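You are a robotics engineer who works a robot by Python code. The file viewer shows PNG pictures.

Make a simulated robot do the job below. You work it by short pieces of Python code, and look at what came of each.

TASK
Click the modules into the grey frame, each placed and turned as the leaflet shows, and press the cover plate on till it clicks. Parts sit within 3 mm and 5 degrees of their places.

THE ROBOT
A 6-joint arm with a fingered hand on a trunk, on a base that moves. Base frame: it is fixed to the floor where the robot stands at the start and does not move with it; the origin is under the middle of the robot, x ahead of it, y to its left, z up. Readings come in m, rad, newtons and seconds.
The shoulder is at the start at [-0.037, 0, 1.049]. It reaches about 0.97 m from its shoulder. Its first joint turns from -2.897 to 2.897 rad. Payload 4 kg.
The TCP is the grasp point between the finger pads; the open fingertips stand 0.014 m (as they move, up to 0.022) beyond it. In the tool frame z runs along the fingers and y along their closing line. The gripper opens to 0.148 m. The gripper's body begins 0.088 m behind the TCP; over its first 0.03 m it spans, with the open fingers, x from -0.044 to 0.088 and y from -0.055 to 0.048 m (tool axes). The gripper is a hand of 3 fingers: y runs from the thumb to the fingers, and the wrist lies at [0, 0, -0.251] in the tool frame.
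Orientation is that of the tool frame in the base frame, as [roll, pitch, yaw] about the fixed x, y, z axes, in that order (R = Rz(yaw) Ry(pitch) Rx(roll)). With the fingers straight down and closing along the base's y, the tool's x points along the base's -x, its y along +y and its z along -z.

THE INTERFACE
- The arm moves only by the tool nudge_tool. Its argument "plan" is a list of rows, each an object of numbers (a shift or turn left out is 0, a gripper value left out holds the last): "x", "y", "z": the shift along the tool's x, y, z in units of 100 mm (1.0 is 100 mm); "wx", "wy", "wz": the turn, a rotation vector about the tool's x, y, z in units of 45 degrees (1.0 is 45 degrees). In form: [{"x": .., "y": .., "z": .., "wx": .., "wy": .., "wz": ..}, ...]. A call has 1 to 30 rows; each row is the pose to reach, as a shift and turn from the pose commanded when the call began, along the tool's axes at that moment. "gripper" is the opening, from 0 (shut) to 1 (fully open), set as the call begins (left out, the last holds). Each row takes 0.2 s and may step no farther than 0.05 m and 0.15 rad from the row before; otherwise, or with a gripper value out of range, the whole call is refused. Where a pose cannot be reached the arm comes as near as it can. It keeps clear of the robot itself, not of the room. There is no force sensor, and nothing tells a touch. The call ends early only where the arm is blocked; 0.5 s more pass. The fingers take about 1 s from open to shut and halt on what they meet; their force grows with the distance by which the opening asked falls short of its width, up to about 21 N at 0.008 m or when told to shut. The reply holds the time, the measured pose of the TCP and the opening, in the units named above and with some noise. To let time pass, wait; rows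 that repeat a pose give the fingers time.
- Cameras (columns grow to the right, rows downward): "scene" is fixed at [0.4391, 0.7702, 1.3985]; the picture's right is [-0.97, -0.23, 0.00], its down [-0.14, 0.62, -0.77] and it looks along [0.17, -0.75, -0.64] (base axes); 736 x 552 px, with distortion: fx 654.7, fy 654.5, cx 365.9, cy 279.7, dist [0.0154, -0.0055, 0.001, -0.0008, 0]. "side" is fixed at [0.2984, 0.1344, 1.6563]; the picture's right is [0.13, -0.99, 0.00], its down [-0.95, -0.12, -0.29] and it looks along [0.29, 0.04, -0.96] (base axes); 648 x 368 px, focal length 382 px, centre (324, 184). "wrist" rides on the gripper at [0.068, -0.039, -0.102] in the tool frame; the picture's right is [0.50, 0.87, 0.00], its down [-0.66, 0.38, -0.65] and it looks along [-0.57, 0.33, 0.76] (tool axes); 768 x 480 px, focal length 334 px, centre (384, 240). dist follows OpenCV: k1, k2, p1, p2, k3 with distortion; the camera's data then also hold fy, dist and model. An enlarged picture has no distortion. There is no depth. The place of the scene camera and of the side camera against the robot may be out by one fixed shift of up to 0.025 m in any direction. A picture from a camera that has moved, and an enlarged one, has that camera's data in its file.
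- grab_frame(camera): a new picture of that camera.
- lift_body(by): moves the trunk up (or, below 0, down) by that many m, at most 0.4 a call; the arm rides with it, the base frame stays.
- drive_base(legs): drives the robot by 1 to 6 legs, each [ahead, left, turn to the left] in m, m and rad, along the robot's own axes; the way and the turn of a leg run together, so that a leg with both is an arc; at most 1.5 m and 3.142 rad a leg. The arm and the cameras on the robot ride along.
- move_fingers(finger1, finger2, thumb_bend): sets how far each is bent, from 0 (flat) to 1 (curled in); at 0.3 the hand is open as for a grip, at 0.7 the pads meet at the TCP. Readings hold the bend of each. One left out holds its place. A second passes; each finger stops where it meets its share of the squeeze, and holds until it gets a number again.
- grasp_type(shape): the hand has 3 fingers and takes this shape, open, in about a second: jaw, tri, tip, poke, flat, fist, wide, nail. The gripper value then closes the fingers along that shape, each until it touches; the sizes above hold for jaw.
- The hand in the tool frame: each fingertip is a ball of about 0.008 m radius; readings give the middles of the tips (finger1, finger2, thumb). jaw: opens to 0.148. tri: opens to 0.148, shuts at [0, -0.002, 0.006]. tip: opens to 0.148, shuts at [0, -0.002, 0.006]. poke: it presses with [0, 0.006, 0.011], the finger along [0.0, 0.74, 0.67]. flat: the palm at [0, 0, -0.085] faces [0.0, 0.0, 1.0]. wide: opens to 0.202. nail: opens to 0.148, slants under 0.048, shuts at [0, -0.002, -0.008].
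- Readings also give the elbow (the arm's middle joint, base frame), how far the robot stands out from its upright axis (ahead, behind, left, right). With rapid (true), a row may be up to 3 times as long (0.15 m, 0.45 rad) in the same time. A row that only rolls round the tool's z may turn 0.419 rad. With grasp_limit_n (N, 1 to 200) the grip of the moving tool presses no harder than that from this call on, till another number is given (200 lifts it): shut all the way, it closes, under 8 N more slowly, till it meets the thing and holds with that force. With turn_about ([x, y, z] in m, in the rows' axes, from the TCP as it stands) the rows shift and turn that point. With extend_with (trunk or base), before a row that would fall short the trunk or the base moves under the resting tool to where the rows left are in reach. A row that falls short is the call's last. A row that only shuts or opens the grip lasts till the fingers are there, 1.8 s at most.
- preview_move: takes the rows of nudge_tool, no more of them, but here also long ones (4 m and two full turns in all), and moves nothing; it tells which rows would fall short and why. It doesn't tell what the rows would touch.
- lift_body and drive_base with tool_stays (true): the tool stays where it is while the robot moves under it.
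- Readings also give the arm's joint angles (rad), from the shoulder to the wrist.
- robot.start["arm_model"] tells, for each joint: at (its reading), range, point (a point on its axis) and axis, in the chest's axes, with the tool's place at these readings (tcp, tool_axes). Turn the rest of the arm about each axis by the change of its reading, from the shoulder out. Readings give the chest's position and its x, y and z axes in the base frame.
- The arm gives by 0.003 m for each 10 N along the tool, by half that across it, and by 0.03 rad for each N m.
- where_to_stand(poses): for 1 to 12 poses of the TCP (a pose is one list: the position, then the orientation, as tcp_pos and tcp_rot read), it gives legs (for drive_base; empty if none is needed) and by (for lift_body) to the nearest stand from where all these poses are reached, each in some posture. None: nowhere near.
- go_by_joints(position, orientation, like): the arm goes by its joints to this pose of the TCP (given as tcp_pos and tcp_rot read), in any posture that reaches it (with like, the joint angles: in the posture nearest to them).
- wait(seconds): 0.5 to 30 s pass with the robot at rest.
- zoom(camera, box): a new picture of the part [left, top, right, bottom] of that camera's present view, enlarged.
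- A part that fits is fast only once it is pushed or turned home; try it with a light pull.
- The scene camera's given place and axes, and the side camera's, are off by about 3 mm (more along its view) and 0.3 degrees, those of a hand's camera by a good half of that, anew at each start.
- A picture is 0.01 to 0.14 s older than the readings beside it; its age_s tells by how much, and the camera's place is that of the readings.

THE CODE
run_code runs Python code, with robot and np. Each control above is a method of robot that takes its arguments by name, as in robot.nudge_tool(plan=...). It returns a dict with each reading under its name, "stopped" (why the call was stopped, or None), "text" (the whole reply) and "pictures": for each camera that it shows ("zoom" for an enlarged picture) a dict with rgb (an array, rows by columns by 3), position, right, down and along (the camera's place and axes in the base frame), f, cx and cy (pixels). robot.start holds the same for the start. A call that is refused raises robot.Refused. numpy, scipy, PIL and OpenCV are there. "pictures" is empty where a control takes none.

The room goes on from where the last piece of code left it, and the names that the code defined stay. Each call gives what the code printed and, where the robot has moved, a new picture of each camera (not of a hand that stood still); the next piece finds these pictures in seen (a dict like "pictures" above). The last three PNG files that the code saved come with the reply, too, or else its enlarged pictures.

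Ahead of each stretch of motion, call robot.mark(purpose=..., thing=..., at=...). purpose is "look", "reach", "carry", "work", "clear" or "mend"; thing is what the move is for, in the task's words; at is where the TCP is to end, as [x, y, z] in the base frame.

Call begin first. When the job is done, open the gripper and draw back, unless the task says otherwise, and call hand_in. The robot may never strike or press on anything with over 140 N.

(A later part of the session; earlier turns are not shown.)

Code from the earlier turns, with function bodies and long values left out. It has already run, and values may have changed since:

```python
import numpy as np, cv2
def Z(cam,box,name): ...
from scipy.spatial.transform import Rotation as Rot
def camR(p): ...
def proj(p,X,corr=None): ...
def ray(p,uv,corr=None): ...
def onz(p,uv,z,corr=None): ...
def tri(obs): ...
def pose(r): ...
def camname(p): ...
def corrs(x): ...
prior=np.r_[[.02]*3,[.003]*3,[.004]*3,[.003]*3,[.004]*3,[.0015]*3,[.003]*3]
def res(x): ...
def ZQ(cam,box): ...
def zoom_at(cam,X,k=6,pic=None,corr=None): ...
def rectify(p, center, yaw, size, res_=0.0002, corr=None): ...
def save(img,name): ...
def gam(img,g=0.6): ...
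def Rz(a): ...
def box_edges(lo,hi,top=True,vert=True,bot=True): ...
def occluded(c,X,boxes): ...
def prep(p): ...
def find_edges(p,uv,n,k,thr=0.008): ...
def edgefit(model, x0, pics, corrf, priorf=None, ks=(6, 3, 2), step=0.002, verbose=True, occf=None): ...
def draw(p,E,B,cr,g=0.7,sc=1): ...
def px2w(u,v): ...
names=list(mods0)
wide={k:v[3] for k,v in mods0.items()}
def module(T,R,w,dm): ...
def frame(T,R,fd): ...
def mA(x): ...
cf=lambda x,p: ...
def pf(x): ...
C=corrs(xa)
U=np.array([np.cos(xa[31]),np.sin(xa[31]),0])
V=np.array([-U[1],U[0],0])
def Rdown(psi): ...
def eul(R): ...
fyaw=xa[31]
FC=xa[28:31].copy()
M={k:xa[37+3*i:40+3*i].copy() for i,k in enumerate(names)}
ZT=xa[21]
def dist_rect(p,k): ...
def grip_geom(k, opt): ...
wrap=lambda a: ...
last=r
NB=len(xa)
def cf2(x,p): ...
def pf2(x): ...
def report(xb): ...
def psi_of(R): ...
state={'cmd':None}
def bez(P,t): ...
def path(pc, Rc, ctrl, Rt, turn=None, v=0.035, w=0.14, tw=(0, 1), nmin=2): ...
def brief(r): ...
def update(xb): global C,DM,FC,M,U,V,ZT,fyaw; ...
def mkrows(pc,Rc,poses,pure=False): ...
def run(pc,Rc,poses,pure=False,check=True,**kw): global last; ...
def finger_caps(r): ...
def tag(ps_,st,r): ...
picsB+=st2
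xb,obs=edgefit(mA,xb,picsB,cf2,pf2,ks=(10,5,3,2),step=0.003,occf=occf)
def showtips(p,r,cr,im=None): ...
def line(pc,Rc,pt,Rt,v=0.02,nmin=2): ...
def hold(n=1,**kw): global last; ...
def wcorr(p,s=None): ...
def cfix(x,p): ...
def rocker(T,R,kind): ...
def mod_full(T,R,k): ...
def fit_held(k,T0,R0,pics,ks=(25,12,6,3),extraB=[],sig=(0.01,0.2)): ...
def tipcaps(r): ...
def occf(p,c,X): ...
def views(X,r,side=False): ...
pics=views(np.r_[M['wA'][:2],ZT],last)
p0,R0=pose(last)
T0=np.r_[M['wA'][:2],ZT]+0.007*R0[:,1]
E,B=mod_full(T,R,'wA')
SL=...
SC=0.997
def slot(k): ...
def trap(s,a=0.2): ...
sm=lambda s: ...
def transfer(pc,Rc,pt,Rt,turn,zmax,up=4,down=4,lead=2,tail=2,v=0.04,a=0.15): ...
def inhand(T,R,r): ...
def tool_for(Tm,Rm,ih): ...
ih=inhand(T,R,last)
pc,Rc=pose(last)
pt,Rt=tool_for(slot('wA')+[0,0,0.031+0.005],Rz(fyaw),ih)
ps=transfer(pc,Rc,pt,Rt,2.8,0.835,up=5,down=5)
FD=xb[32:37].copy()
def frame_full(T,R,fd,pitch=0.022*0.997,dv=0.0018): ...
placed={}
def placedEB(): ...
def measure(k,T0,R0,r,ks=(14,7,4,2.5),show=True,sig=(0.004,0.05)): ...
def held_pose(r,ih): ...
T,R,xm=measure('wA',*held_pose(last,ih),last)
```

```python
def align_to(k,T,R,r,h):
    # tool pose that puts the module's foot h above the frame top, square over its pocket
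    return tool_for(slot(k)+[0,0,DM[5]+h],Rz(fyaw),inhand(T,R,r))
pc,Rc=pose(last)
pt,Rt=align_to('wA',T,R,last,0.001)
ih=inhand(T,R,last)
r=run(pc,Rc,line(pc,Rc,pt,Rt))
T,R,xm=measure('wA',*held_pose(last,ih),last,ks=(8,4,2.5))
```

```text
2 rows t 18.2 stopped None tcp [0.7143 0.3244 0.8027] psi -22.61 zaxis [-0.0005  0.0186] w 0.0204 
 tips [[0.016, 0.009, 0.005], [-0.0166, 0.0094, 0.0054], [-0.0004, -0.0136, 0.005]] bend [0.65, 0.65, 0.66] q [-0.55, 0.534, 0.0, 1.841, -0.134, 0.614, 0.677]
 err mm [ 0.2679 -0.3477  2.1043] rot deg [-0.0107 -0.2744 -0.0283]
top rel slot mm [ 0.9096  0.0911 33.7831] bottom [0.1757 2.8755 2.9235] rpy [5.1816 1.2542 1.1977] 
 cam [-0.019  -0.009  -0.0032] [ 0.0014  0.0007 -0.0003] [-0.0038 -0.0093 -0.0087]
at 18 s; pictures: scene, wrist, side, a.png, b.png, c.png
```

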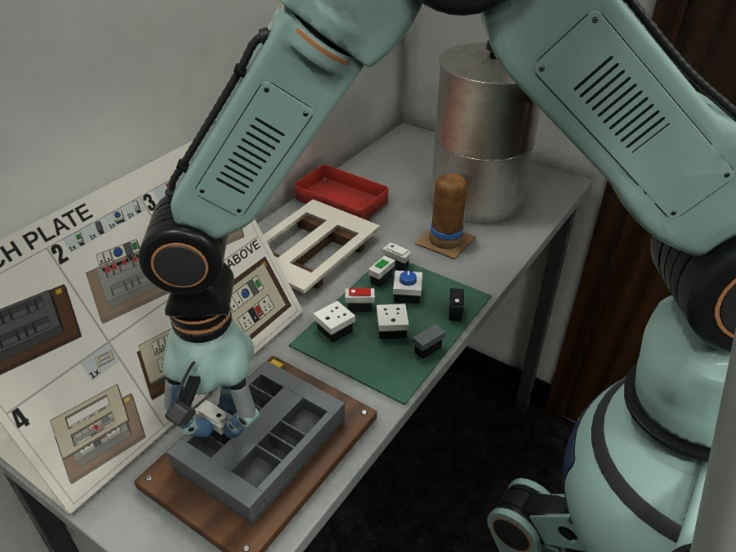

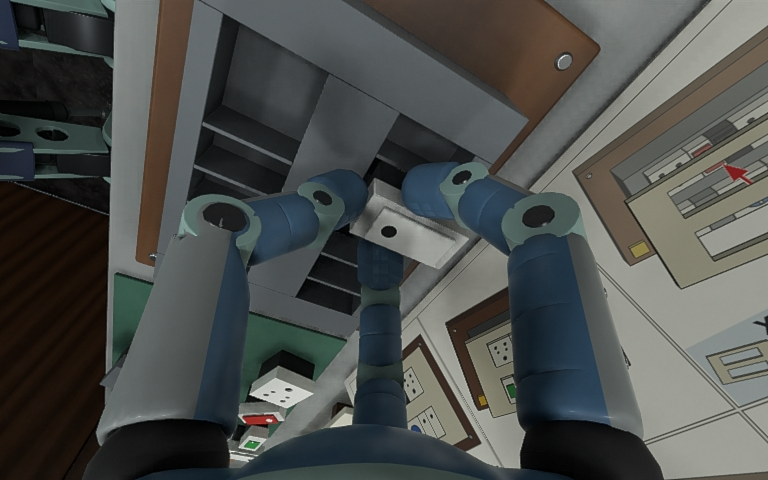

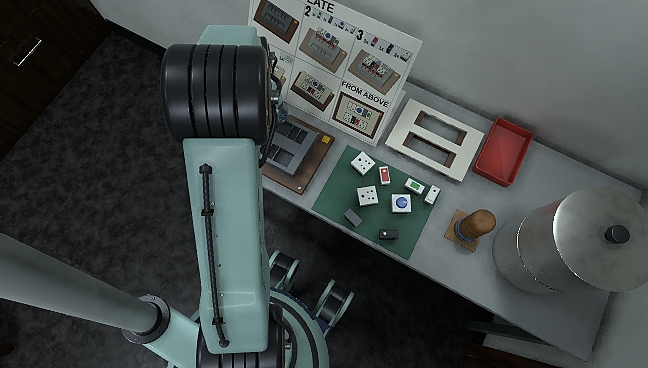

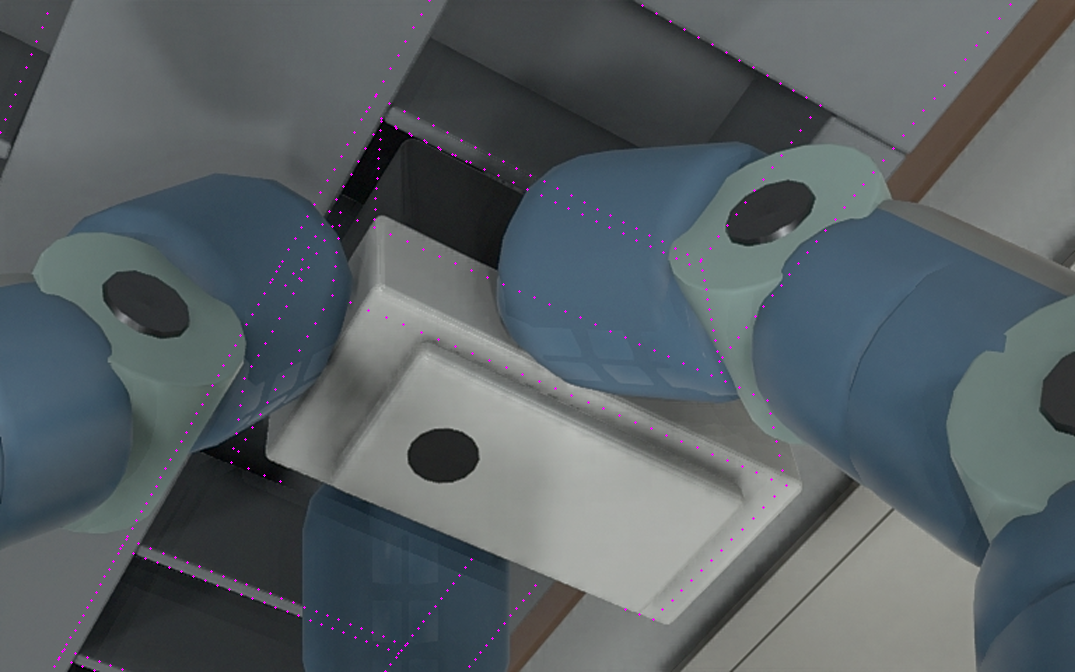

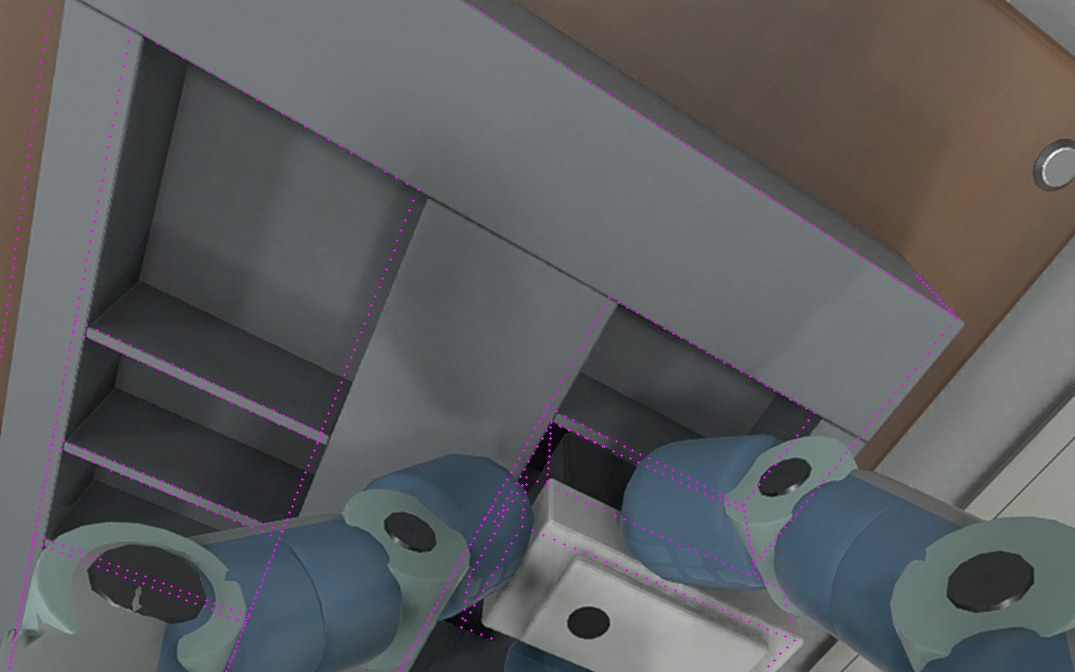

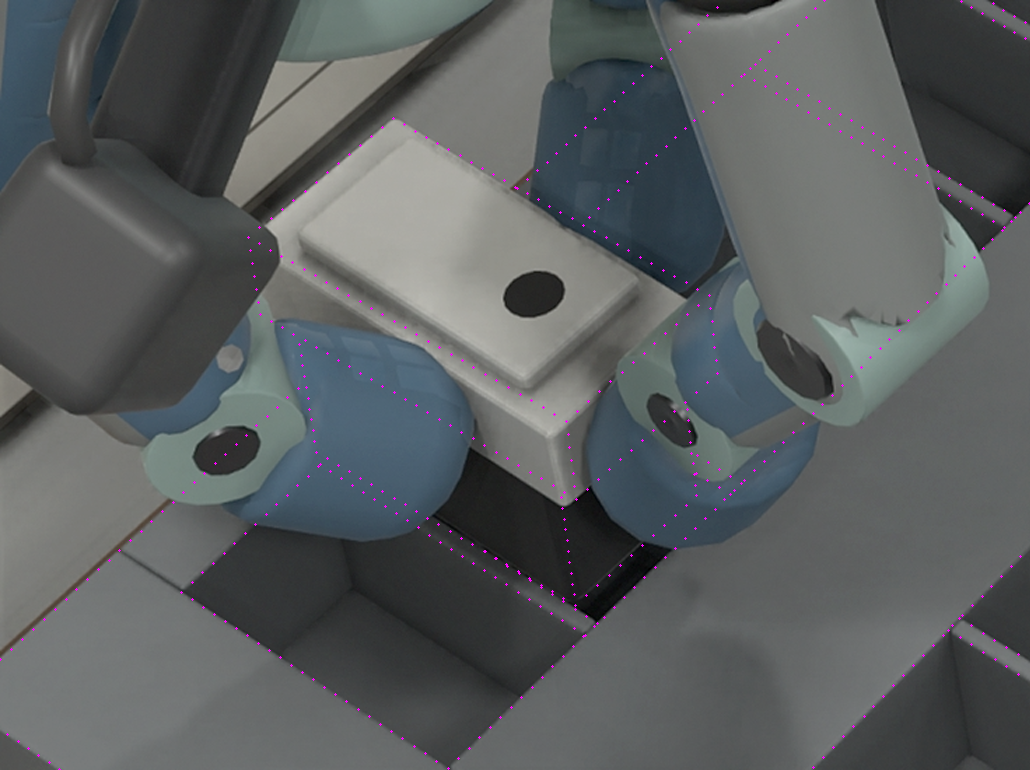

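```python
def station(pics,E,B,ks=(20,10,5,3),x0=None):
    sg=np.r_[[0.001]*3,[0.003]*3]
    x,obs=edgefit(lambda x:(E,B),np.zeros(6) if x0 is None else x0,pics,lambda x,p:wcorr(p,x),lambda x:x/sg,ks=ks,step=0.002,occf=occf,verbose=False)
    return x
# camera mount in the tool frame (nominal, from the start reading)
_p0,_R0=pose(robot.start); _w=robot.start['pictures']['wrist']
CT=_R0.T@(np.array(_w['position'])-_p0); CR=camR(_w)@_R0
def true_tool(p,s):
    Rc_=Rot.from_rotvec(s[3:]).as_matrix()@camR(p); Rt=Rc_.T@CR
    return np.array(p['position'])+s[:3]-Rt@CT,Rt
def measure(k,ih,r,ks=(10,5,3),show=True,sig=(0.002,0.03),extra=None):
    full=dict(robot.grab_frame(camera='wrist')['pictures']['wrist'])
    w=[ZQ('wrist',[290,130,530,280]),ZQ('wrist',[170,0,570,250]),ZQ('wrist',[230,170,500,340])]
    T0,R0=held_pose(r,ih)
    s=[zoom_at('scene',T0-[0,0,0.02],8),zoom_at('scene',FC,3.4)]
    pics=w+s
    for p in pics+[full]: p['caps']=tipcaps(r)
    Ef,Bf=frame_full(FC,Rz(fyaw),FD); Ep,Bp=placedEB()
    e0=frame(FC,Rz(fyaw),FD)[0]; Bm=mod_full(T0,R0,k)[1]
    s0=station([full],e0+Ep,Bf+Bp+Bm,ks=(8,5,3))
    s0=station([w[1]],Ef+Ep,Bf+Bp+Bm,ks=(5,3),x0=s0)
    pt_,Rt_=true_tool(w[0],s0); T0,R0=pt_+Rt_@ih[0],Rt_@ih[1]
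    def mdl(x):
        e,b=mod_full(T0+x[:3],Rot.from_rotvec(x[3:6]).as_matrix()@R0,k); return e+Ef,b+Bf+Bp
    def cr(x,p):
        return wcorr(p,x[6:12]) if camname(p)=='wrist' else C['scene']+np.r_[x[12:15],0,0,0]
    sg=np.r_[[sig[0]]*3,[sig[1]]*3,[0.001]*3,[0.003]*3,[0.0001]*3]
    x,obs=edgefit(mdl,np.r_[np.zeros(6),s0,0,0,0],pics,cr,lambda x:x/sg,ks=ks,step=0.001,occf=occf,verbose=False)
    T,R=T0+x[:3],Rot.from_rotvec(x[3:6]).as_matrix()@R0
    Rf=Rz(fyaw); d=Rf.T@(T-slot(k)); db=Rf.T@(T+R@[0,0,-DM[5]]-slot(k))
    pt_,Rt_=true_tool(w[0],x[6:12]); ih2=(Rt_.T@(T-pt_),Rt_.T@R)
    print('top rel slot mm',d*1000,'foot',db*1000,'rpy',np.degrees(Rot.from_matrix(Rf.T@R).as_euler('xyz')),'\n cam',x[6:9]*1000,x[9:12],'true tcp',pt_,'inhand',ih2[0]*1000)
    if show:
        E,B=mdl(x)
        A=draw(w[0],E,B,cr(x,w[0]),sc=1.3); Bi=draw(s[0],E,B,cr(x,s[0]),sc=1.3)
        save(A,'a'); save(Bi,'b')
    return T,R,(pt_,Rt_),ih2
T,R,tt_,ih2=measure('wA',ih,last,ks=(16,10,5,3))
for i in range(3):
    g=robot.grab_frame(camera='wrist'); print(g.keys(),g['pictures']['wrist']['position'])
```

```text
top rel slot mm [ 2.2376  0.0829 31.8102] foot [1.6799 1.2816 0.8447] rpy [ 2.1976  1.0715 -1.0294] 
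 cam [-1.1956  0.7086 -0.3172] [0.0025 0.0031 0.0007] true tcp [0.7155 0.3267 0.8012] inhand [-2.1907 14.3906  0.4643]
dict_keys(['stopped', 'text', 'taken', 'pictures']) [0.7065 0.4008 0.9054]
dict_keys(['stopped', 'text', 'taken', 'pictures']) [0.7065 0.4008 0.9054]
dict_keys(['stopped', 'text', 'taken', 'pictures']) [0.7065 0.4008 0.9054]
at 18 s; pictures: a.png, b.png
```

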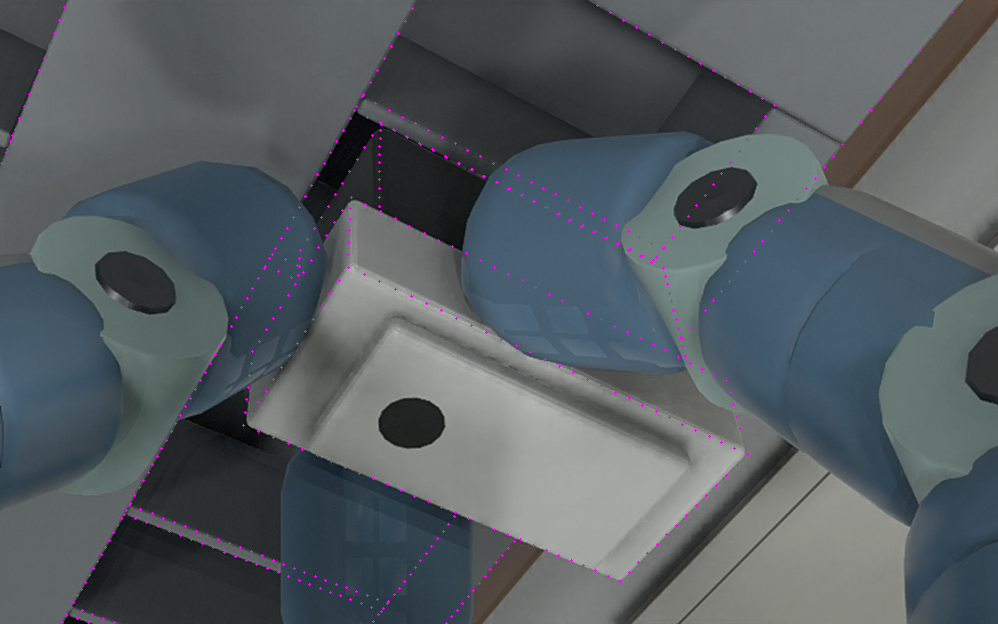

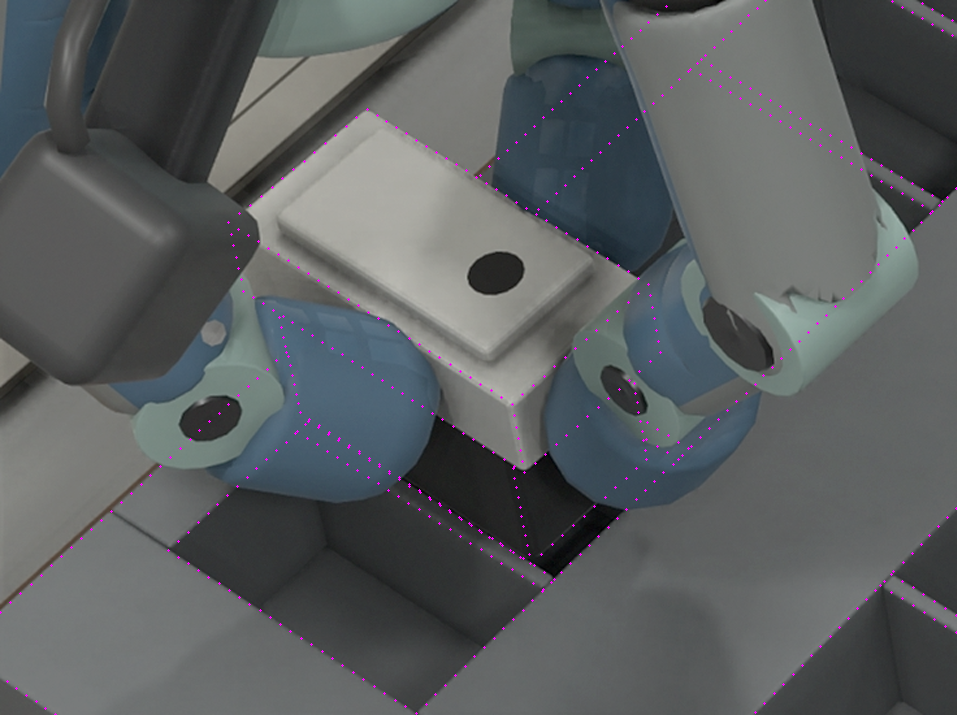

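```python
print(CT,CR)
a=ZQ('wrist',[345,150,473,230]); b=ZQ('wrist',[345,195,473,275])
save(gam(a['rgb'],0.5),'a'); save(gam(b['rgb'],0.8),'b')
c=zoom_at('scene',T-[0,0,0.02],10); save(gam(c['rgb'],0.5),'c')
p0,R0=pose(last); print(R0.T@(a['position']-p0), camR(a)@R0)
print(robot.grab_frame(camera='wrist')['text'])
```

```text
[ 0.0664 -0.039  -0.1027] [[ 0.4991  0.8665 -0.0019]
 [-0.6561  0.3764 -0.6541]
 [-0.5661  0.3277  0.7564]]
[ 0.0693 -0.0374 -0.1013] [[ 0.5009  0.8655 -0.0019]
 [-0.6545  0.3774 -0.6551]
 [-0.5663  0.3294  0.7555]]
taken
at 18 s; pictures: a.png, b.png, c.png
```

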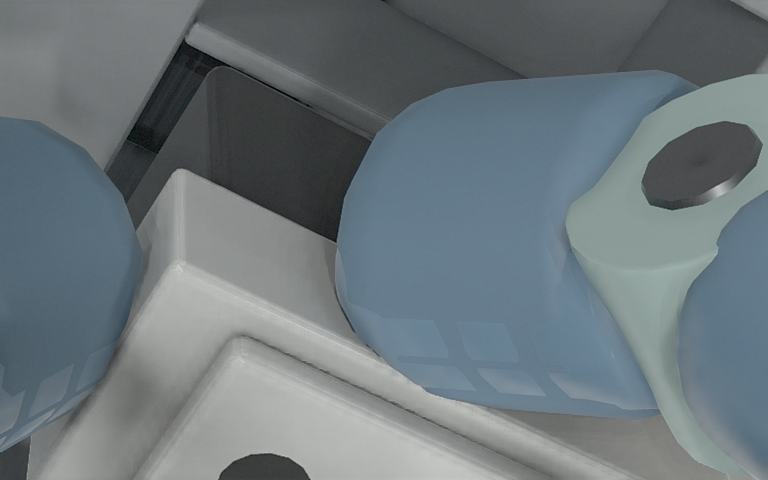

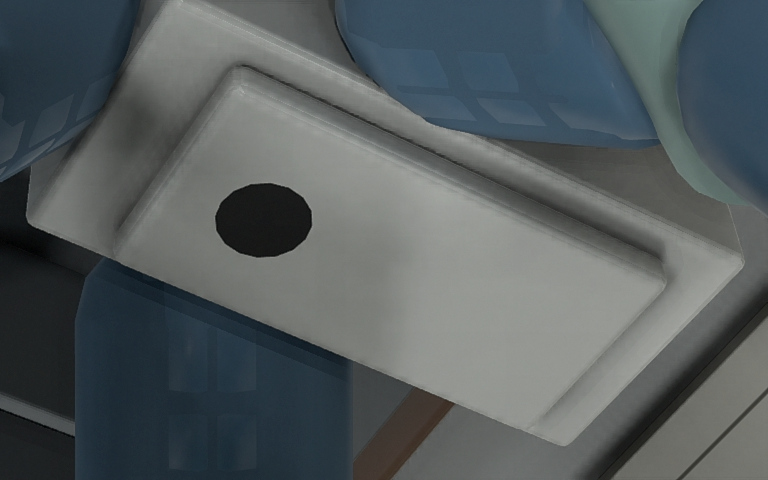

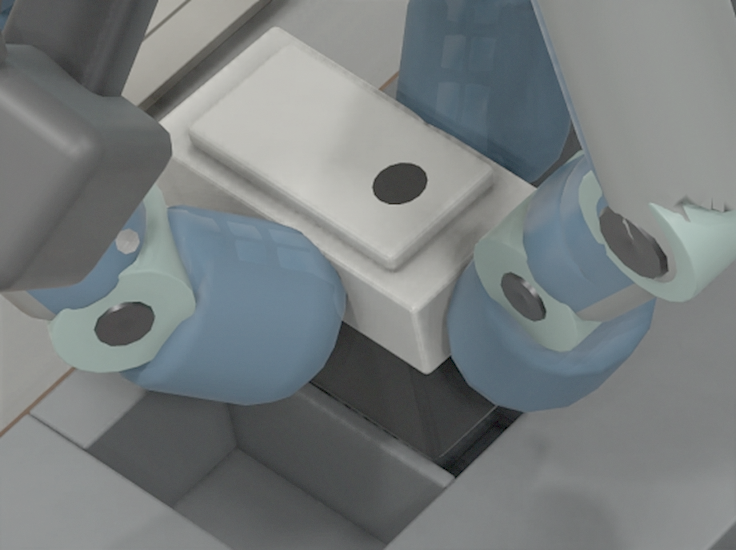

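```python
import time
EDG=[]
for ax in range(3):
    o=[i for i in range(3) if i!=ax]
    for s1_ in (0,1):
        for s2_ in (0,1): EDG.append((ax,o[0],o[1],s1_,s2_))
def geom(kind,G):
    # boxes: (lo,hi,rho,flag) flag 'top' = no bottom edges ; circles (cx,cy,z,r)
    if kind=='frame':
        a,b,ro,pl,rw,dv,pi,rh=[G[k] for k in ('fa','fb','ro','pl','rw','dv','pitch','frho')]; h=-0.0215
        B=[((-a,rw,h),(a,b,0),rh,'top'),((-a,-b,h),(a,-rw,0),rh,'top'),((ro+pl/2,-rw,h),(a,rw,0),rh,'bar'),((-a,-rw,h),(-ro-pl/2,rw,0),rh,'bar'),((-ro+pl/2,-rw,h),(ro-pl/2,rw,0),rh,'bar')]
        for s,divs in ((1,(-2,-1,1,2)),(-1,(-1,0,1))):
            for d in divs: B.append(((s*ro-pl/2,d*pi-dv/2,h),(s*ro+pl/2,d*pi+dv/2,0),rh,'div'))
        return B,[]
    if kind=='cover':
        a,b,ro,pl,rw,t,rh=[G[k] for k in ('ca','cb','ro','cpl','crw','ct','crho')]
        return [((-a,-b,-t),(a,b,0),rh,'shell')]+[((s*ro-pl/2,-rw,-t),(s*ro+pl/2,rw,0),0.0,'hole') for s in (1,-1)],[]
    w=wide[kind]*G['pitch']; L,W,hh,l,ww,H,rh=G['L'],G['W']+w,G['hh'],G['l'],G['w']+w,G['H'],G['rho']
    B=[((-L/2,-W/2,-hh),(L/2,W/2,0),rh,'all'),((-l/2,-ww/2,-H),(l/2,ww/2,-hh+0.001),rh,'bot')]; Cc=[]
    if kind in ('wA','wB','red','blk'):
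        B.append(((-G['rl']/2,-G['rw_']/2,-0.001),(G['rl']/2,G['rw_']/2,G['rh']),rh,'top')); Cc=[(-G['dx'],0,G['rh']+0.0002,G['dr'])]
    if kind=='grn': B.append(((-G['gl']/2,-G['gw']/2,-0.001),(G['gl']/2,G['gw']/2,G['gh']),0.0003,'top'))
    if kind=='dim': B.append(((-0.0115,-0.0115,0),(0.0115,0.0115,0.009),0,'occ'))
    if kind in ('sA','sB'): Cc=[(G['s1x'],0,0.0002,G['s1r'])]+[(-G['s2x'],s*G['s2y'],0.0002,G['s2r']) for s in (1,-1)]+[(-G['s3x'],s*G['s3y'],0.0002,G['s3r']) for s in (1,-1)]
    return B,Cc
def gen_samples(kind,G,T,R,c,step):
    B,Cc=geom(kind,G); cl=(c-T)@R; S=[];Mm=[];I=[];D=[];Wt=[]
    for bi,(lo,hi,rh,fl) in enumerate(B):
        if fl=='occ': continue
        lo=np.array(lo);hi=np.array(hi)
        for ax,i,j,si,sj in EDG:
            if ax!=2:
                if fl in('top','bar','div') and sj==0: continue
                if fl=='bot' and sj==1: continue
            if fl=='bar' and ax!=1: continue
            if fl=='div' and ax!=0: continue
            Ln=hi[ax]-lo[ax]
            if Ln<0.005: continue
            n=int(np.clip(Ln/step,3,30)); s=np.zeros((n,3)); e=min(0.25,0.0012/Ln); s[:,ax]=np.linspace(e,1-e,n); s[:,i]=si; s[:,j]=sj
            v=cl-(lo+s*(hi-lo)); v/=np.linalg.norm(v,axis=1)[:,None]
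            a=v[:,i]*(2*si-1); b=v[:,j]*(2*sj-1)
            if fl=='hole':
                if ax==2: continue
                a=-a
            vis=(a>0)|(b>0); inter=(a>0)&(b>0)
            if not vis.any(): continue
            m=np.zeros((n,3)); m[:,i]=np.where(inter,1,abs(b))*(2*si-1); m[:,j]=np.where(inter,1,abs(a))*(2*sj-1); m/=np.linalg.norm(m,axis=1)[:,None]
            d=np.zeros((n,3)); d[:,ax]=1
            wt=np.where(inter,0.3 if kind not in('frame','cover') else 0.6,1.0)
            S.append(s[vis]);Mm.append(m[vis]);D.append(d[vis]);I.append(np.full(vis.sum(),bi));Wt.append(wt[vis])
    for ci,(cx,cy,z,r) in enumerate(Cc):
        t=np.linspace(0,2*np.pi,14,endpoint=False); m=np.c_[np.cos(t),np.sin(t),0*t]
        S.append(0*m);Mm.append(m);D.append(np.c_[-m[:,1],m[:,0],0*t]);I.append(np.full(len(t),len(B)+ci));Wt.append(np.full(len(t),0.8))
    return [np.concatenate(q) for q in (S,Mm,I,D,Wt)]
def garr(kind,G):
    B,Cc=geom(kind,G)
    lo=np.array([np.array(b[0])+b[2] for b in B]+[c[:3] for c in Cc]); sz=np.array([np.array(b[1])-np.array(b[0])-2*b[2] for b in B]+[(0,0,0)]*len(Cc)); rh=np.array([b[2] for b in B]+[c[3] for c in Cc])
    return lo,sz,rh
def locX(ga,S,Mm,I): return ga[0][I]+S*ga[1][I]+ga[2][I][:,None]*Mm
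def occ_boxes(parts,G):
    out=[]
    for kind,T,R in parts:
        if kind=='cover':
            a,b,ro,pl,rw,t=[G[k] for k in ('ca','cb','ro','cpl','crw','ct')]
            Bs=[((-a,rw,-t),(a,b,0)),((-a,-b,-t),(a,-rw,0)),((ro+pl/2,-rw-.001,-t),(a,rw+.001,0)),((-a,-rw-.001,-t),(-ro-pl/2,rw+.001,0)),((-ro+pl/2,-rw-.001,-t),(ro-pl/2,rw+.001,0))]
            out+=[(T,R,np.array(lo)+0.0003,np.array(hi)-0.0003) for lo,hi in Bs]; continue
        for lo,hi,rh,fl in geom(kind,G)[0]: out.append((T,R,np.array(lo)+rh*0.75,np.array(hi)-rh*0.75))
    return out
def visible_samples(parts,G,p,cr,step):
    c=np.array(p['position'])+cr[:3]; OB=occ_boxes(parts,G); H,W=p['rgb'].shape[:2]; out=[]
    for pi_,(kind,T,R) in enumerate(parts):
        S,Mm,I,D,Wt=gen_samples(kind,G,T,R,c,step); X=locX(garr(kind,G),S,Mm,I)@R.T+T
        uv=proj(p,X,cr); v=((X-c)@np.array(p['along'])>0.02)&(uv[:,0]>0)&(uv[:,0]<W)&(uv[:,1]>0)&(uv[:,1]<H)
        if not v.any(): continue
        v[v]=~occluded(c,X[v],OB)
        if v.any(): v[v]=~occf(p,c,X[v])
        if v.any(): out.append((pi_,S[v],Mm[v],I[v],D[v]@R.T,Wt[v],X[v],uv[v]))
    return out
def fit2(x0,partsf,Gf,corrf,pics,priorf,ks=(6,3),step=0.002,verbose=False,nfev=12):
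    # partsf(x,p)-> list of (kind,T,R); ks in pixels
    x=np.array(x0,float)
    for k in ks:
        G=Gf(x); obs=[]
        for p in pics:
            cr=corrf(x,p); O=[]
            for pi_,S,Mm,I,D,Wt,X,uv in visible_samples(partsf(x,p),G,p,cr,step):
                t=proj(p,X+1e-4*D,cr)-uv; t/=np.linalg.norm(t,axis=1)[:,None]; n=np.stack([t[:,1],-t[:,0]],1)
                off,ok=find_edges(p,uv,n,k,thr=0.006)
                if ok.any(): O.append((pi_,S[ok],Mm[ok],I[ok],(uv+off[:,None]*n)[ok],n[ok],Wt[ok]))
            if O: obs.append((p,O,np.concatenate([o[4] for o in O]),np.concatenate([o[5] for o in O])))
        def rs(x):
            G=Gf(x); gas={}; r=[]
            for p,O,q,n in obs:
                parts=partsf(x,p); Xs=[]
                for pi_,S,Mm,I,_,_,_ in O:
                    kind,T,R=parts[pi_]
                    if kind not in gas: gas[kind]=garr(kind,G)
                    Xs.append(locX(gas[kind],S,Mm,I)@R.T+T)
                r.append(((proj(p,np.concatenate(Xs),corrf(x,p))-q)*n).sum(1))
            return np.concatenate(r)
        Wt=np.concatenate([o[6] for _,O,_,_ in obs for o in O])
        r=rs(x); J=np.stack([(rs(x+1e-6*e)-r)/1e-6 for e in np.eye(len(x))],1)
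        pr=priorf(x); Jp=np.stack([(priorf(x+1e-6*e)-pr)/1e-6 for e in np.eye(len(x))],1)
        dx=np.zeros(len(x))
        for sc_ in np.r_[np.geomspace(max(k/2,0.7),0.6,8),[0.6]*6]:
            e=r+J@dx; w=Wt**2/(1+(e/sc_)**2)/0.7**2
            A=J.T@(J*w[:,None])+Jp.T@Jp+1e-6*np.eye(len(x)); dx=-np.linalg.solve(A,J.T@(w*r)+Jp.T@pr)
        x=x+dx
        if verbose: print('k',k,'n',len(r),'med',np.median(abs(rs(x))).round(3))
    return x,np.sqrt(np.diag(np.linalg.inv(A)))
def draw2(p,parts,G,cr,sc=1.3,g=0.6):
    im=cv2.resize(gam(p['rgb'],g),None,fx=sc,fy=sc,interpolation=cv2.INTER_CUBIC)
    for o in visible_samples(parts,G,p,cr,0.0012):
        for u,w in zip(o[7]*sc,o[5]): cv2.circle(im,(int(u[0]),int(u[1])),1,(255,0,255) if w>0.7 else (255,160,0),-1)
    return im
G0=dict(fa=0.0638,fb=0.0878,ro=0.0349,pl=0.0386,rw=0.0649,dv=0.002,pitch=0.02193,frho=0.0003,L=0.045,W=0.0214,hh=0.0116,l=0.0374,w=0.0186,H=0.0311,rho=0.0006,rl=0.034,rw_=0.016,rh=0.003,dx=0.0105,dr=0.003,gl=0.021,gw=0.0135,gh=0.0016,
 s1x=0.012,s1r=0.0037,s2x=0.0115,s2y=0.0095,s2r=0.0028,s3x=0.0015,s3y=0.008,s3r=0.0022)
GK=list(G0); g0=np.array([G0[k] for k in GK])
# current state pictures
cur=[dict(robot.grab_frame(camera='wrist')['pictures']['wrist']),ZQ('wrist',[290,130,530,280]),ZQ('wrist',[170,0,570,250]),ZQ('wrist',[230,170,500,340]),a,zoom_at('scene',T-[0,0,0.02],8)]
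for p in cur: p['caps']=tipcaps(last); p['st']=3; p['held']=1
pick=pics
for p in pick: p['st']=4; p['held']=2
# x: 0-20 cams, 21 top, 22-25 frame, 26-52 modules, 53-82 stations(5), 83-94 held, 95.. dims
Tp=np.array([0.5546,0.1222,0.7561]); Rp=Rot.from_euler('xyz',[-0.27,0.73,179.7],degrees=True).as_matrix(); Th,Rh=T.copy(),R.copy()
xc=np.r_[xb[:21],xb[21],xb[28:32],xb[37:64],xb[NB:],-0.0012,0.0007,-0.0003,0.0025,0.0031,0.0007,np.zeros(6),np.zeros(12),g0]
def partsC(x,p):
    P_=[('frame',x[22:25],Rz(x[25]))]; h=p.get('held',0)
    for i,k in enumerate(names):
        if k=='wA' and h:
            q=x[83+6*(h-1):89+6*(h-1)]; T_,R_=((Th,Rh),(Tp,Rp))[h-1]; P_.append((k,T_+q[:3],Rot.from_rotvec(q[3:]).as_matrix()@R_))
        else: q=x[26+3*i:29+3*i]; P_.append((k,np.array([q[0],q[1],x[21]]),Rz(q[2])))
    return P_
GC=lambda x:dict(zip(GK,x[95:]))
def cfC(x,p):
    n=camname(p)
    if n!='wrist': return corrs(x)[n]
    s=x[53+6*p['st']:59+6*p['st']]; return np.r_[x[15:18]@camR(p)+s[:3],x[18:21]+s[3:]]
def pfC(x): return np.r_[x[:21]/prior,(x[53:83].reshape(-1,6)/np.r_[[.0008]*3,[.0015]*3]).ravel(),x[83:95]/np.tile([.003]*3+[.05]*3,2),(x[95:]-g0)/0.001]*3
t0=time.time()
picsC=picsB+cur+pick
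xc,sd_=fit2(xc,partsC,GC,cfC,picsC,pfC,ks=(8,5,3,2),step=0.0025,verbose=True)
def repC(xc):
    print(xc[:21].reshape(-1,3),xc[21],xc[22:25],np.degrees(xc[25])); print(xc[53:83].reshape(-1,6)); print({k:round(v*1000,2) for k,v in GC(xc).items()})
repC(xc); print(time.time()-t0)
```

```text
k 8 n 20607 med 0.245
k 5 n 19942 med 0.216
k 3 n 18962 med 0.181
k 2 n 17587 med 0.154
[[ 0.0076 -0.0093  0.0068]
 [-0.0006 -0.0007  0.001 ]
 [-0.0035 -0.0019  0.0016]
 [ 0.0007  0.0005 -0.0009]
 [-0.0035  0.0036  0.0007]
 [ 0.0012 -0.0013 -0.0013]
 [ 0.001   0.0003 -0.0016]] 0.7544653190796744 [0.6822 0.3023 0.7685] -21.38368237399366
[[ 0.0003  0.0004 -0.0006 -0.0016  0.      0.0008]
 [-0.     -0.      0.0009  0.0011 -0.0005 -0.0002]
 [ 0.0001  0.0001 -0.0004  0.0007  0.0001 -0.0008]
 [-0.0003  0.0004 -0.      0.0001  0.0008 -0.0003]
 [-0.0002 -0.0008  0.0002 -0.     -0.0004 -0.    ]]
{'fa': np.float64(63.85), 'fb': np.float64(87.84), 'ro': np.float64(34.98), 'pl': np.float64(38.83), 'rw': np.float64(65.05), 'dv': np.float64(2.0), 'pitch': np.float64(22.02), 'frho': np.float64(0.2), 'L': np.float64(44.93), 'W': np.float64(21.33), 'hh': np.float64(11.76), 'l': np.float64(37.38), 'w': np.float64(18.54), 'H': np.float64(31.42), 'rho': np.float64(0.46), 'rl': np.float64(32.95), 'rw_': np.float64(16.46), 'rh': np.float64(3.12), 'dx': np.float64(10.01), 'dr': np.float64(3.1), 'gl': np.float64(21.88), 'gw': np.float64(14.0), 'gh': np.float64(1.58), 's1x': np.float64(12.0), 's1r': np.float64(3.75), 's2x': np.float64(11.94), 's2y': np.float64(9.49), 's2r': np.float64(2.75), 's3x': np.float64(1.95), 's3y': np.float64(8.2), 's3r': np.float64(2.17)}
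24.326683521270752
at 18 s; pictures: 101_zoom.png, 102_zoom.png, 103_zoom.png
```

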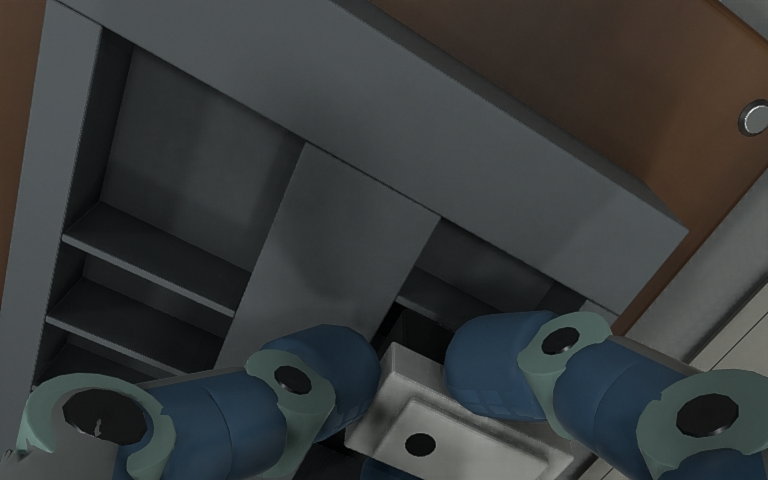

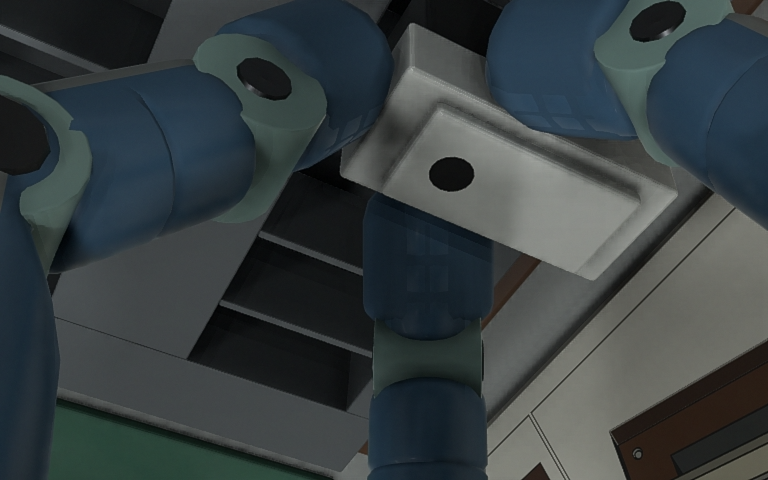

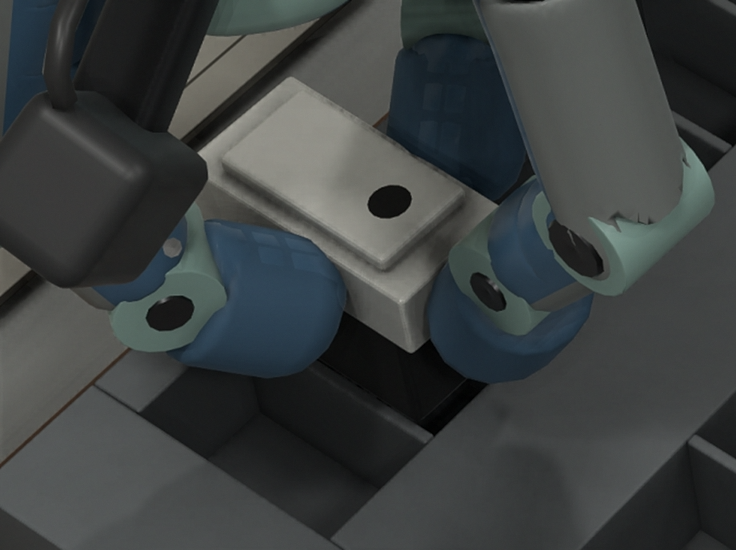

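```python
G=GC(xc); SC=1.0
FC=xc[22:25].copy(); fyaw=xc[25]; U=np.array([np.cos(fyaw),np.sin(fyaw),0]); V=np.array([-U[1],U[0],0]); ZT=xc[21]; C=corrs(xc)
M={k:xc[26+3*i:29+3*i].copy() for i,k in enumerate(names)}
def wcorr(p,s=None):
    s=np.zeros(6) if s is None else s
    return np.r_[xc[15:18]@camR(p)+s[:3],xc[18:21]+s[3:]]
CT=np.array([0.068,-0.0392,-0.102]); al=np.array([-0.5665,0.327,0.7563]); al/=np.linalg.norm(al); ri=np.array([0.5,0.8660254,0]); ri-=al*(ri@al); ri/=np.linalg.norm(ri); CR=np.array([ri,np.cross(al,ri),al])
def rel(k,T,R):
    Rf=Rz(fyaw); print(k,'top',Rf.T@(T-slot(k))*1000,'foot',Rf.T@(T+R@[0,0,-G['H']]-slot(k))*1000,'rpy',np.degrees(Rot.from_matrix(Rf.T@R).as_euler('xyz')))
for p in (pick[0],cur[1]):
    _,T,R=partsC(xc,p)[1]; pt_,Rt_=true_tool(p,xc[53+6*p['st']:59+6*p['st']]); ih=(Rt_.T@(T-pt_),Rt_.T@R)
    print('tool',pt_,Rt_[:,2],'inhand',ih[0]*1000,np.degrees(Rot.from_matrix(ih[1]@np.linalg.inv(Rdown(0).T)).as_rotvec()))
rel('wA',T,R); print(sd_[83:95])
save(draw2(cur[1],partsC(xc,cur[1]),G,cfC(xc,cur[1])),'a'); save(draw2(cur[5],partsC(xc,cur[5]),G,cfC(xc,cur[5])),'b'); save(draw2(cur[4],partsC(xc,cur[4]),G,cfC(xc,cur[4])),'c')
```

```text
tool [0.5682 0.1214 0.757 ] [ 0.003  -0.0012 -1.    ] inhand [ 0.0321 13.035   1.6606] [ 0.6749 -0.1594 -0.5648]
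tool [0.7163 0.3251 0.802 ] [ 0.0012  0.0174 -0.9998] inhand [-0.2192 13.7594  1.282 ] [ 0.8323  0.312  -0.0041]
wA top [ 2.1753  0.2217 32.1576] foot [1.5578 0.9255 0.7531] rpy [ 1.2598  1.1528 -1.1911]
[0.0002 0.0002 0.0004 0.0014 0.0012 0.0013 0.0001 0.0001 0.0004 0.0019 0.0013 0.0015]
at 18 s; pictures: a.png, b.png, c.png
```

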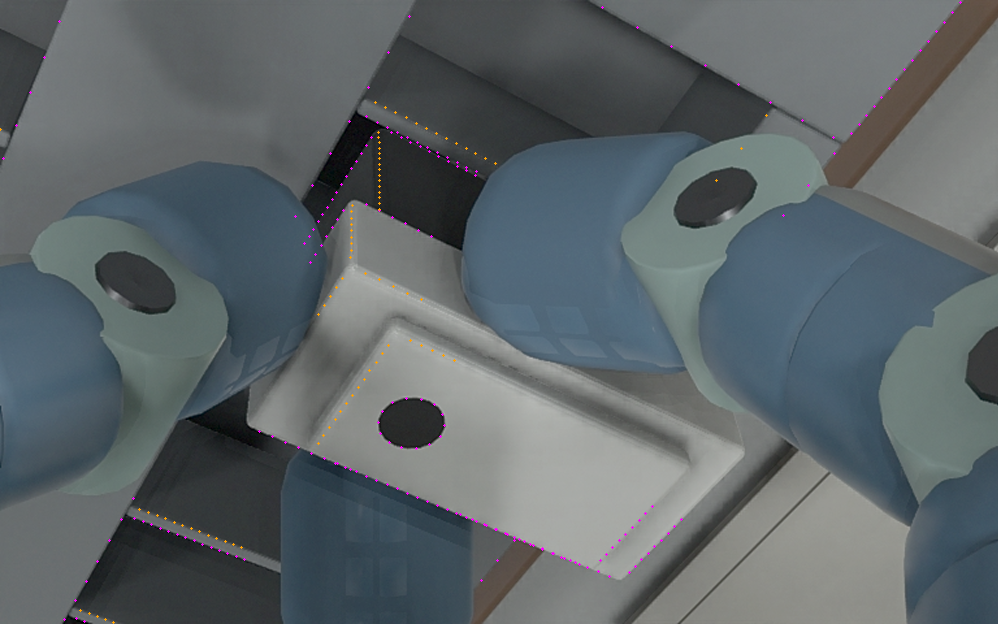

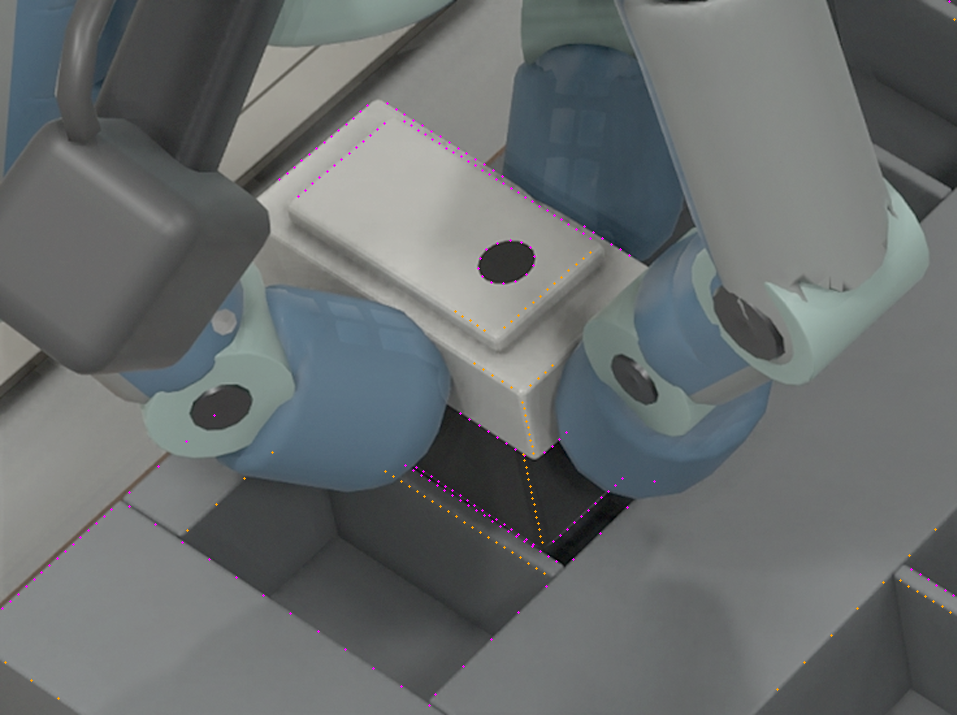

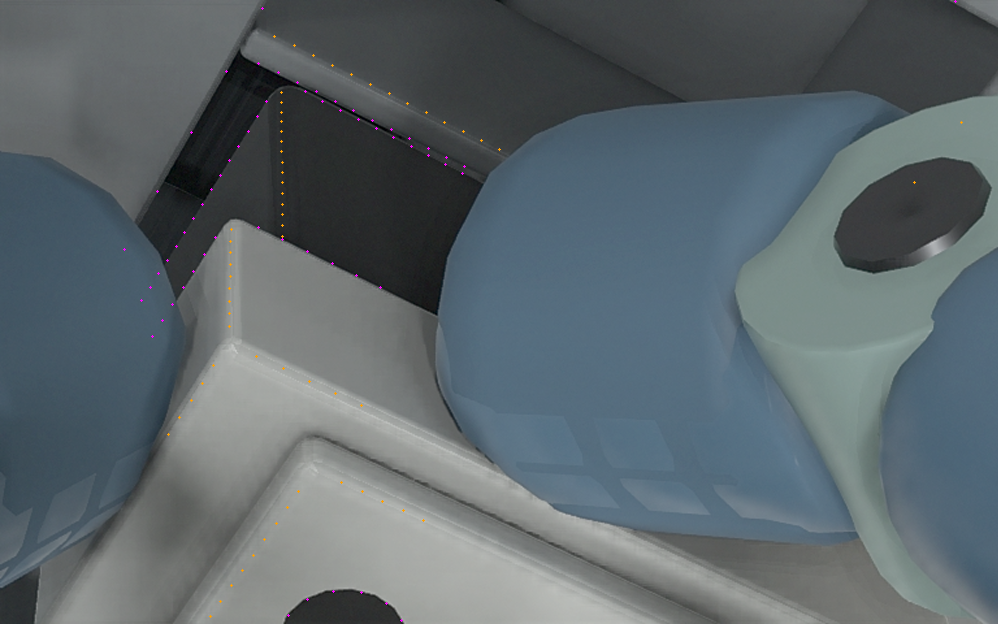

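```python
from scipy.ndimage import binary_dilation
def fmask(p):
    if 'fm' not in p:
        im=cv2.GaussianBlur(p['rgb'].astype(np.float32),(0,0),1.2); r_,g_,b_=im[...,0],im[...,1],im[...,2]
        m=((b_>1.3*r_+3)&(b_>g_))|((g_>1.10*r_+2)&(g_>b_)&(b_>r_))
        p['fm']=cv2.dilate(m.astype(np.uint8),np.ones((9,9),np.uint8))>0
    return p['fm']
def capocc(caps,c,X,grow,slack):
    occ=np.zeros(len(X),bool); d=X-c; L=np.linalg.norm(d,axis=1); d=d/L[:,None]
    for a,b,rad in caps:
        for t in np.linspace(0,1,9):
            s=a+(b-a)*t-c; al=d@s; h=(rad+grow)**2-(s@s-al**2)
            occ|=(al>0)&(h>0)&(al-slack<L)
    return occ
def occf(p,c,X):
    caps=p.get('caps',[])
    if not caps: return np.zeros(len(X),bool)
    core=capocc(caps,c,X,-0.004,0.0); big=capocc(caps,c,X,0.005,0.002)
    uv=proj(p,X,cfix(0,p)).astype(int); m=fmask(p); H,W=m.shape
    return core|(big&m[np.clip(uv[:,1],0,H-1),np.clip(uv[:,0],0,W-1)])
placed={}; onmat=set(names)-{'wA'}
def static_parts(excl=None):
    return [('frame',FC,Rz(fyaw))]+[(k,np.r_[M[k][:2],ZT],Rz(M[k][2])) for k in names if k in onmat and k!=excl]+[(k,T,R) for k,(T,R) in placed.items() if k!=excl]
def shots(X,r,side=False):
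    L=[dict(robot.grab_frame(camera='wrist')['pictures']['wrist']),ZQ('wrist',[280,130,540,292]),ZQ('wrist',[170,0,570,250]),ZQ('wrist',[230,170,530,357]),zoom_at('scene',X-[0,0,0.015],7),zoom_at('scene',X,3.4)]
    if side: L.append(zoom_at('side',X,6))
    for p in L: p['caps']=tipcaps(r)
    return L
def measure(k,r,ih=None,pose0=None,ks=(10,6,3,2),show=True,sig=(0.0008,0.012),side=False):
    T0,R0=held_pose(r,ih) if ih is not None else pose0
    L=shots(T0,r,side); SP=static_parts(k); sg0=np.r_[[0.001]*3,[0.002]*3]
    s0,_=fit2(np.zeros(6),lambda x,p:SP,lambda x:G,lambda x,p:wcorr(p,x),L[:1],lambda x:x/sg0,ks=(7,4,2))
    tool=true_tool(L[0],s0)
    if ih is not None: T0,R0=tool[0]+tool[1]@ih[0],tool[1]@ih[1]
    pf_=lambda x,p:SP+[(k,T0+x[:3],Rot.from_rotvec(x[3:6]).as_matrix()@R0)]
    cr=lambda x,p: wcorr(p,x[6:12]) if camname(p)=='wrist' else C[camname(p)]+np.r_[x[12:15],0,0,0]
    sg=np.r_[[sig[0]]*3,[sig[1]]*3,sg0,[0.0001]*3]
    x,sd=fit2(np.r_[np.zeros(6),s0,0,0,0],pf_,lambda x:G,cr,L,lambda x:x/sg,ks=ks,step=0.0012)
    _,T,R=pf_(x,None)[-1]; tool=true_tool(L[0],x[6:12]); ih2=(tool[1].T@(T-tool[0]),tool[1].T@R)
    print('true tcp',tool[0],'zaxis',tool[1][:2,2],'inhand',ih2[0]*1000,'dev',x[:3]*1000,np.degrees(x[3:6]))
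    if k in SL: rel(k,T,R)
    if show:
        save(draw2(L[1],pf_(x,None),G,cr(x,L[1])),'a'); save(draw2(L[4],pf_(x,None),G,cr(x,L[4])),'b')
    state['L']=L
    return T,R,tool,ih2
def seat_pose(k,h,ih): return tool_for(slot(k)+[0,0,G['H']+h],Rz(fyaw),ih)
T,R,tool,ih=measure('wA',last,ih,show=False)
pt,Rt=seat_pose('wA',0.001,ih)
r=run(*tool,line(*tool,pt,Rt))
T,R,tool,ih=measure('wA',last,ih)
```

```text
true tcp [0.7164 0.3251 0.802 ] zaxis [0.0005 0.0174] inhand [-0.2162 13.7554  1.2918] dev [-0.0375 -0.0191  0.0563] [-0.0674 -0.0083  0.0285]
wA top [ 2.1978  0.2043 32.108 ] foot [1.5666 0.8585 0.7028] rpy [ 1.1693  1.1755 -1.1739]
2 rows t 19.0 stopped None tcp [0.7122 0.3255 0.8014] psi -21.30 zaxis [ 0.0069 -0.0059] w 0.0204 
 tips [[0.016, 0.009, 0.005], [-0.0166, 0.0094, 0.0054], [-0.0004, -0.0136, 0.005]] bend [0.65, 0.65, 0.66] q [-0.564, 0.531, 0.0, 1.852, -0.18, 0.609, 0.703]
 err mm [-1.9198  0.0307 -0.634 ] rot deg [0.1788 0.2838 0.1276]
true tcp [0.7139 0.3254 0.8019] zaxis [ 0.0049 -0.0045] inhand [-0.2632 13.7877  1.3147] dev [ 0.0104 -0.0625  0.0111] [ 0.3817 -0.1637  0.0051]
wA top [-0.2029 -0.1462 32.1014] foot [-0.4451  0.1293  0.6851] rpy [0.5032 0.4408 0.1085]
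at 19 s; pictures: scene, wrist, side, a.png, b.png
```

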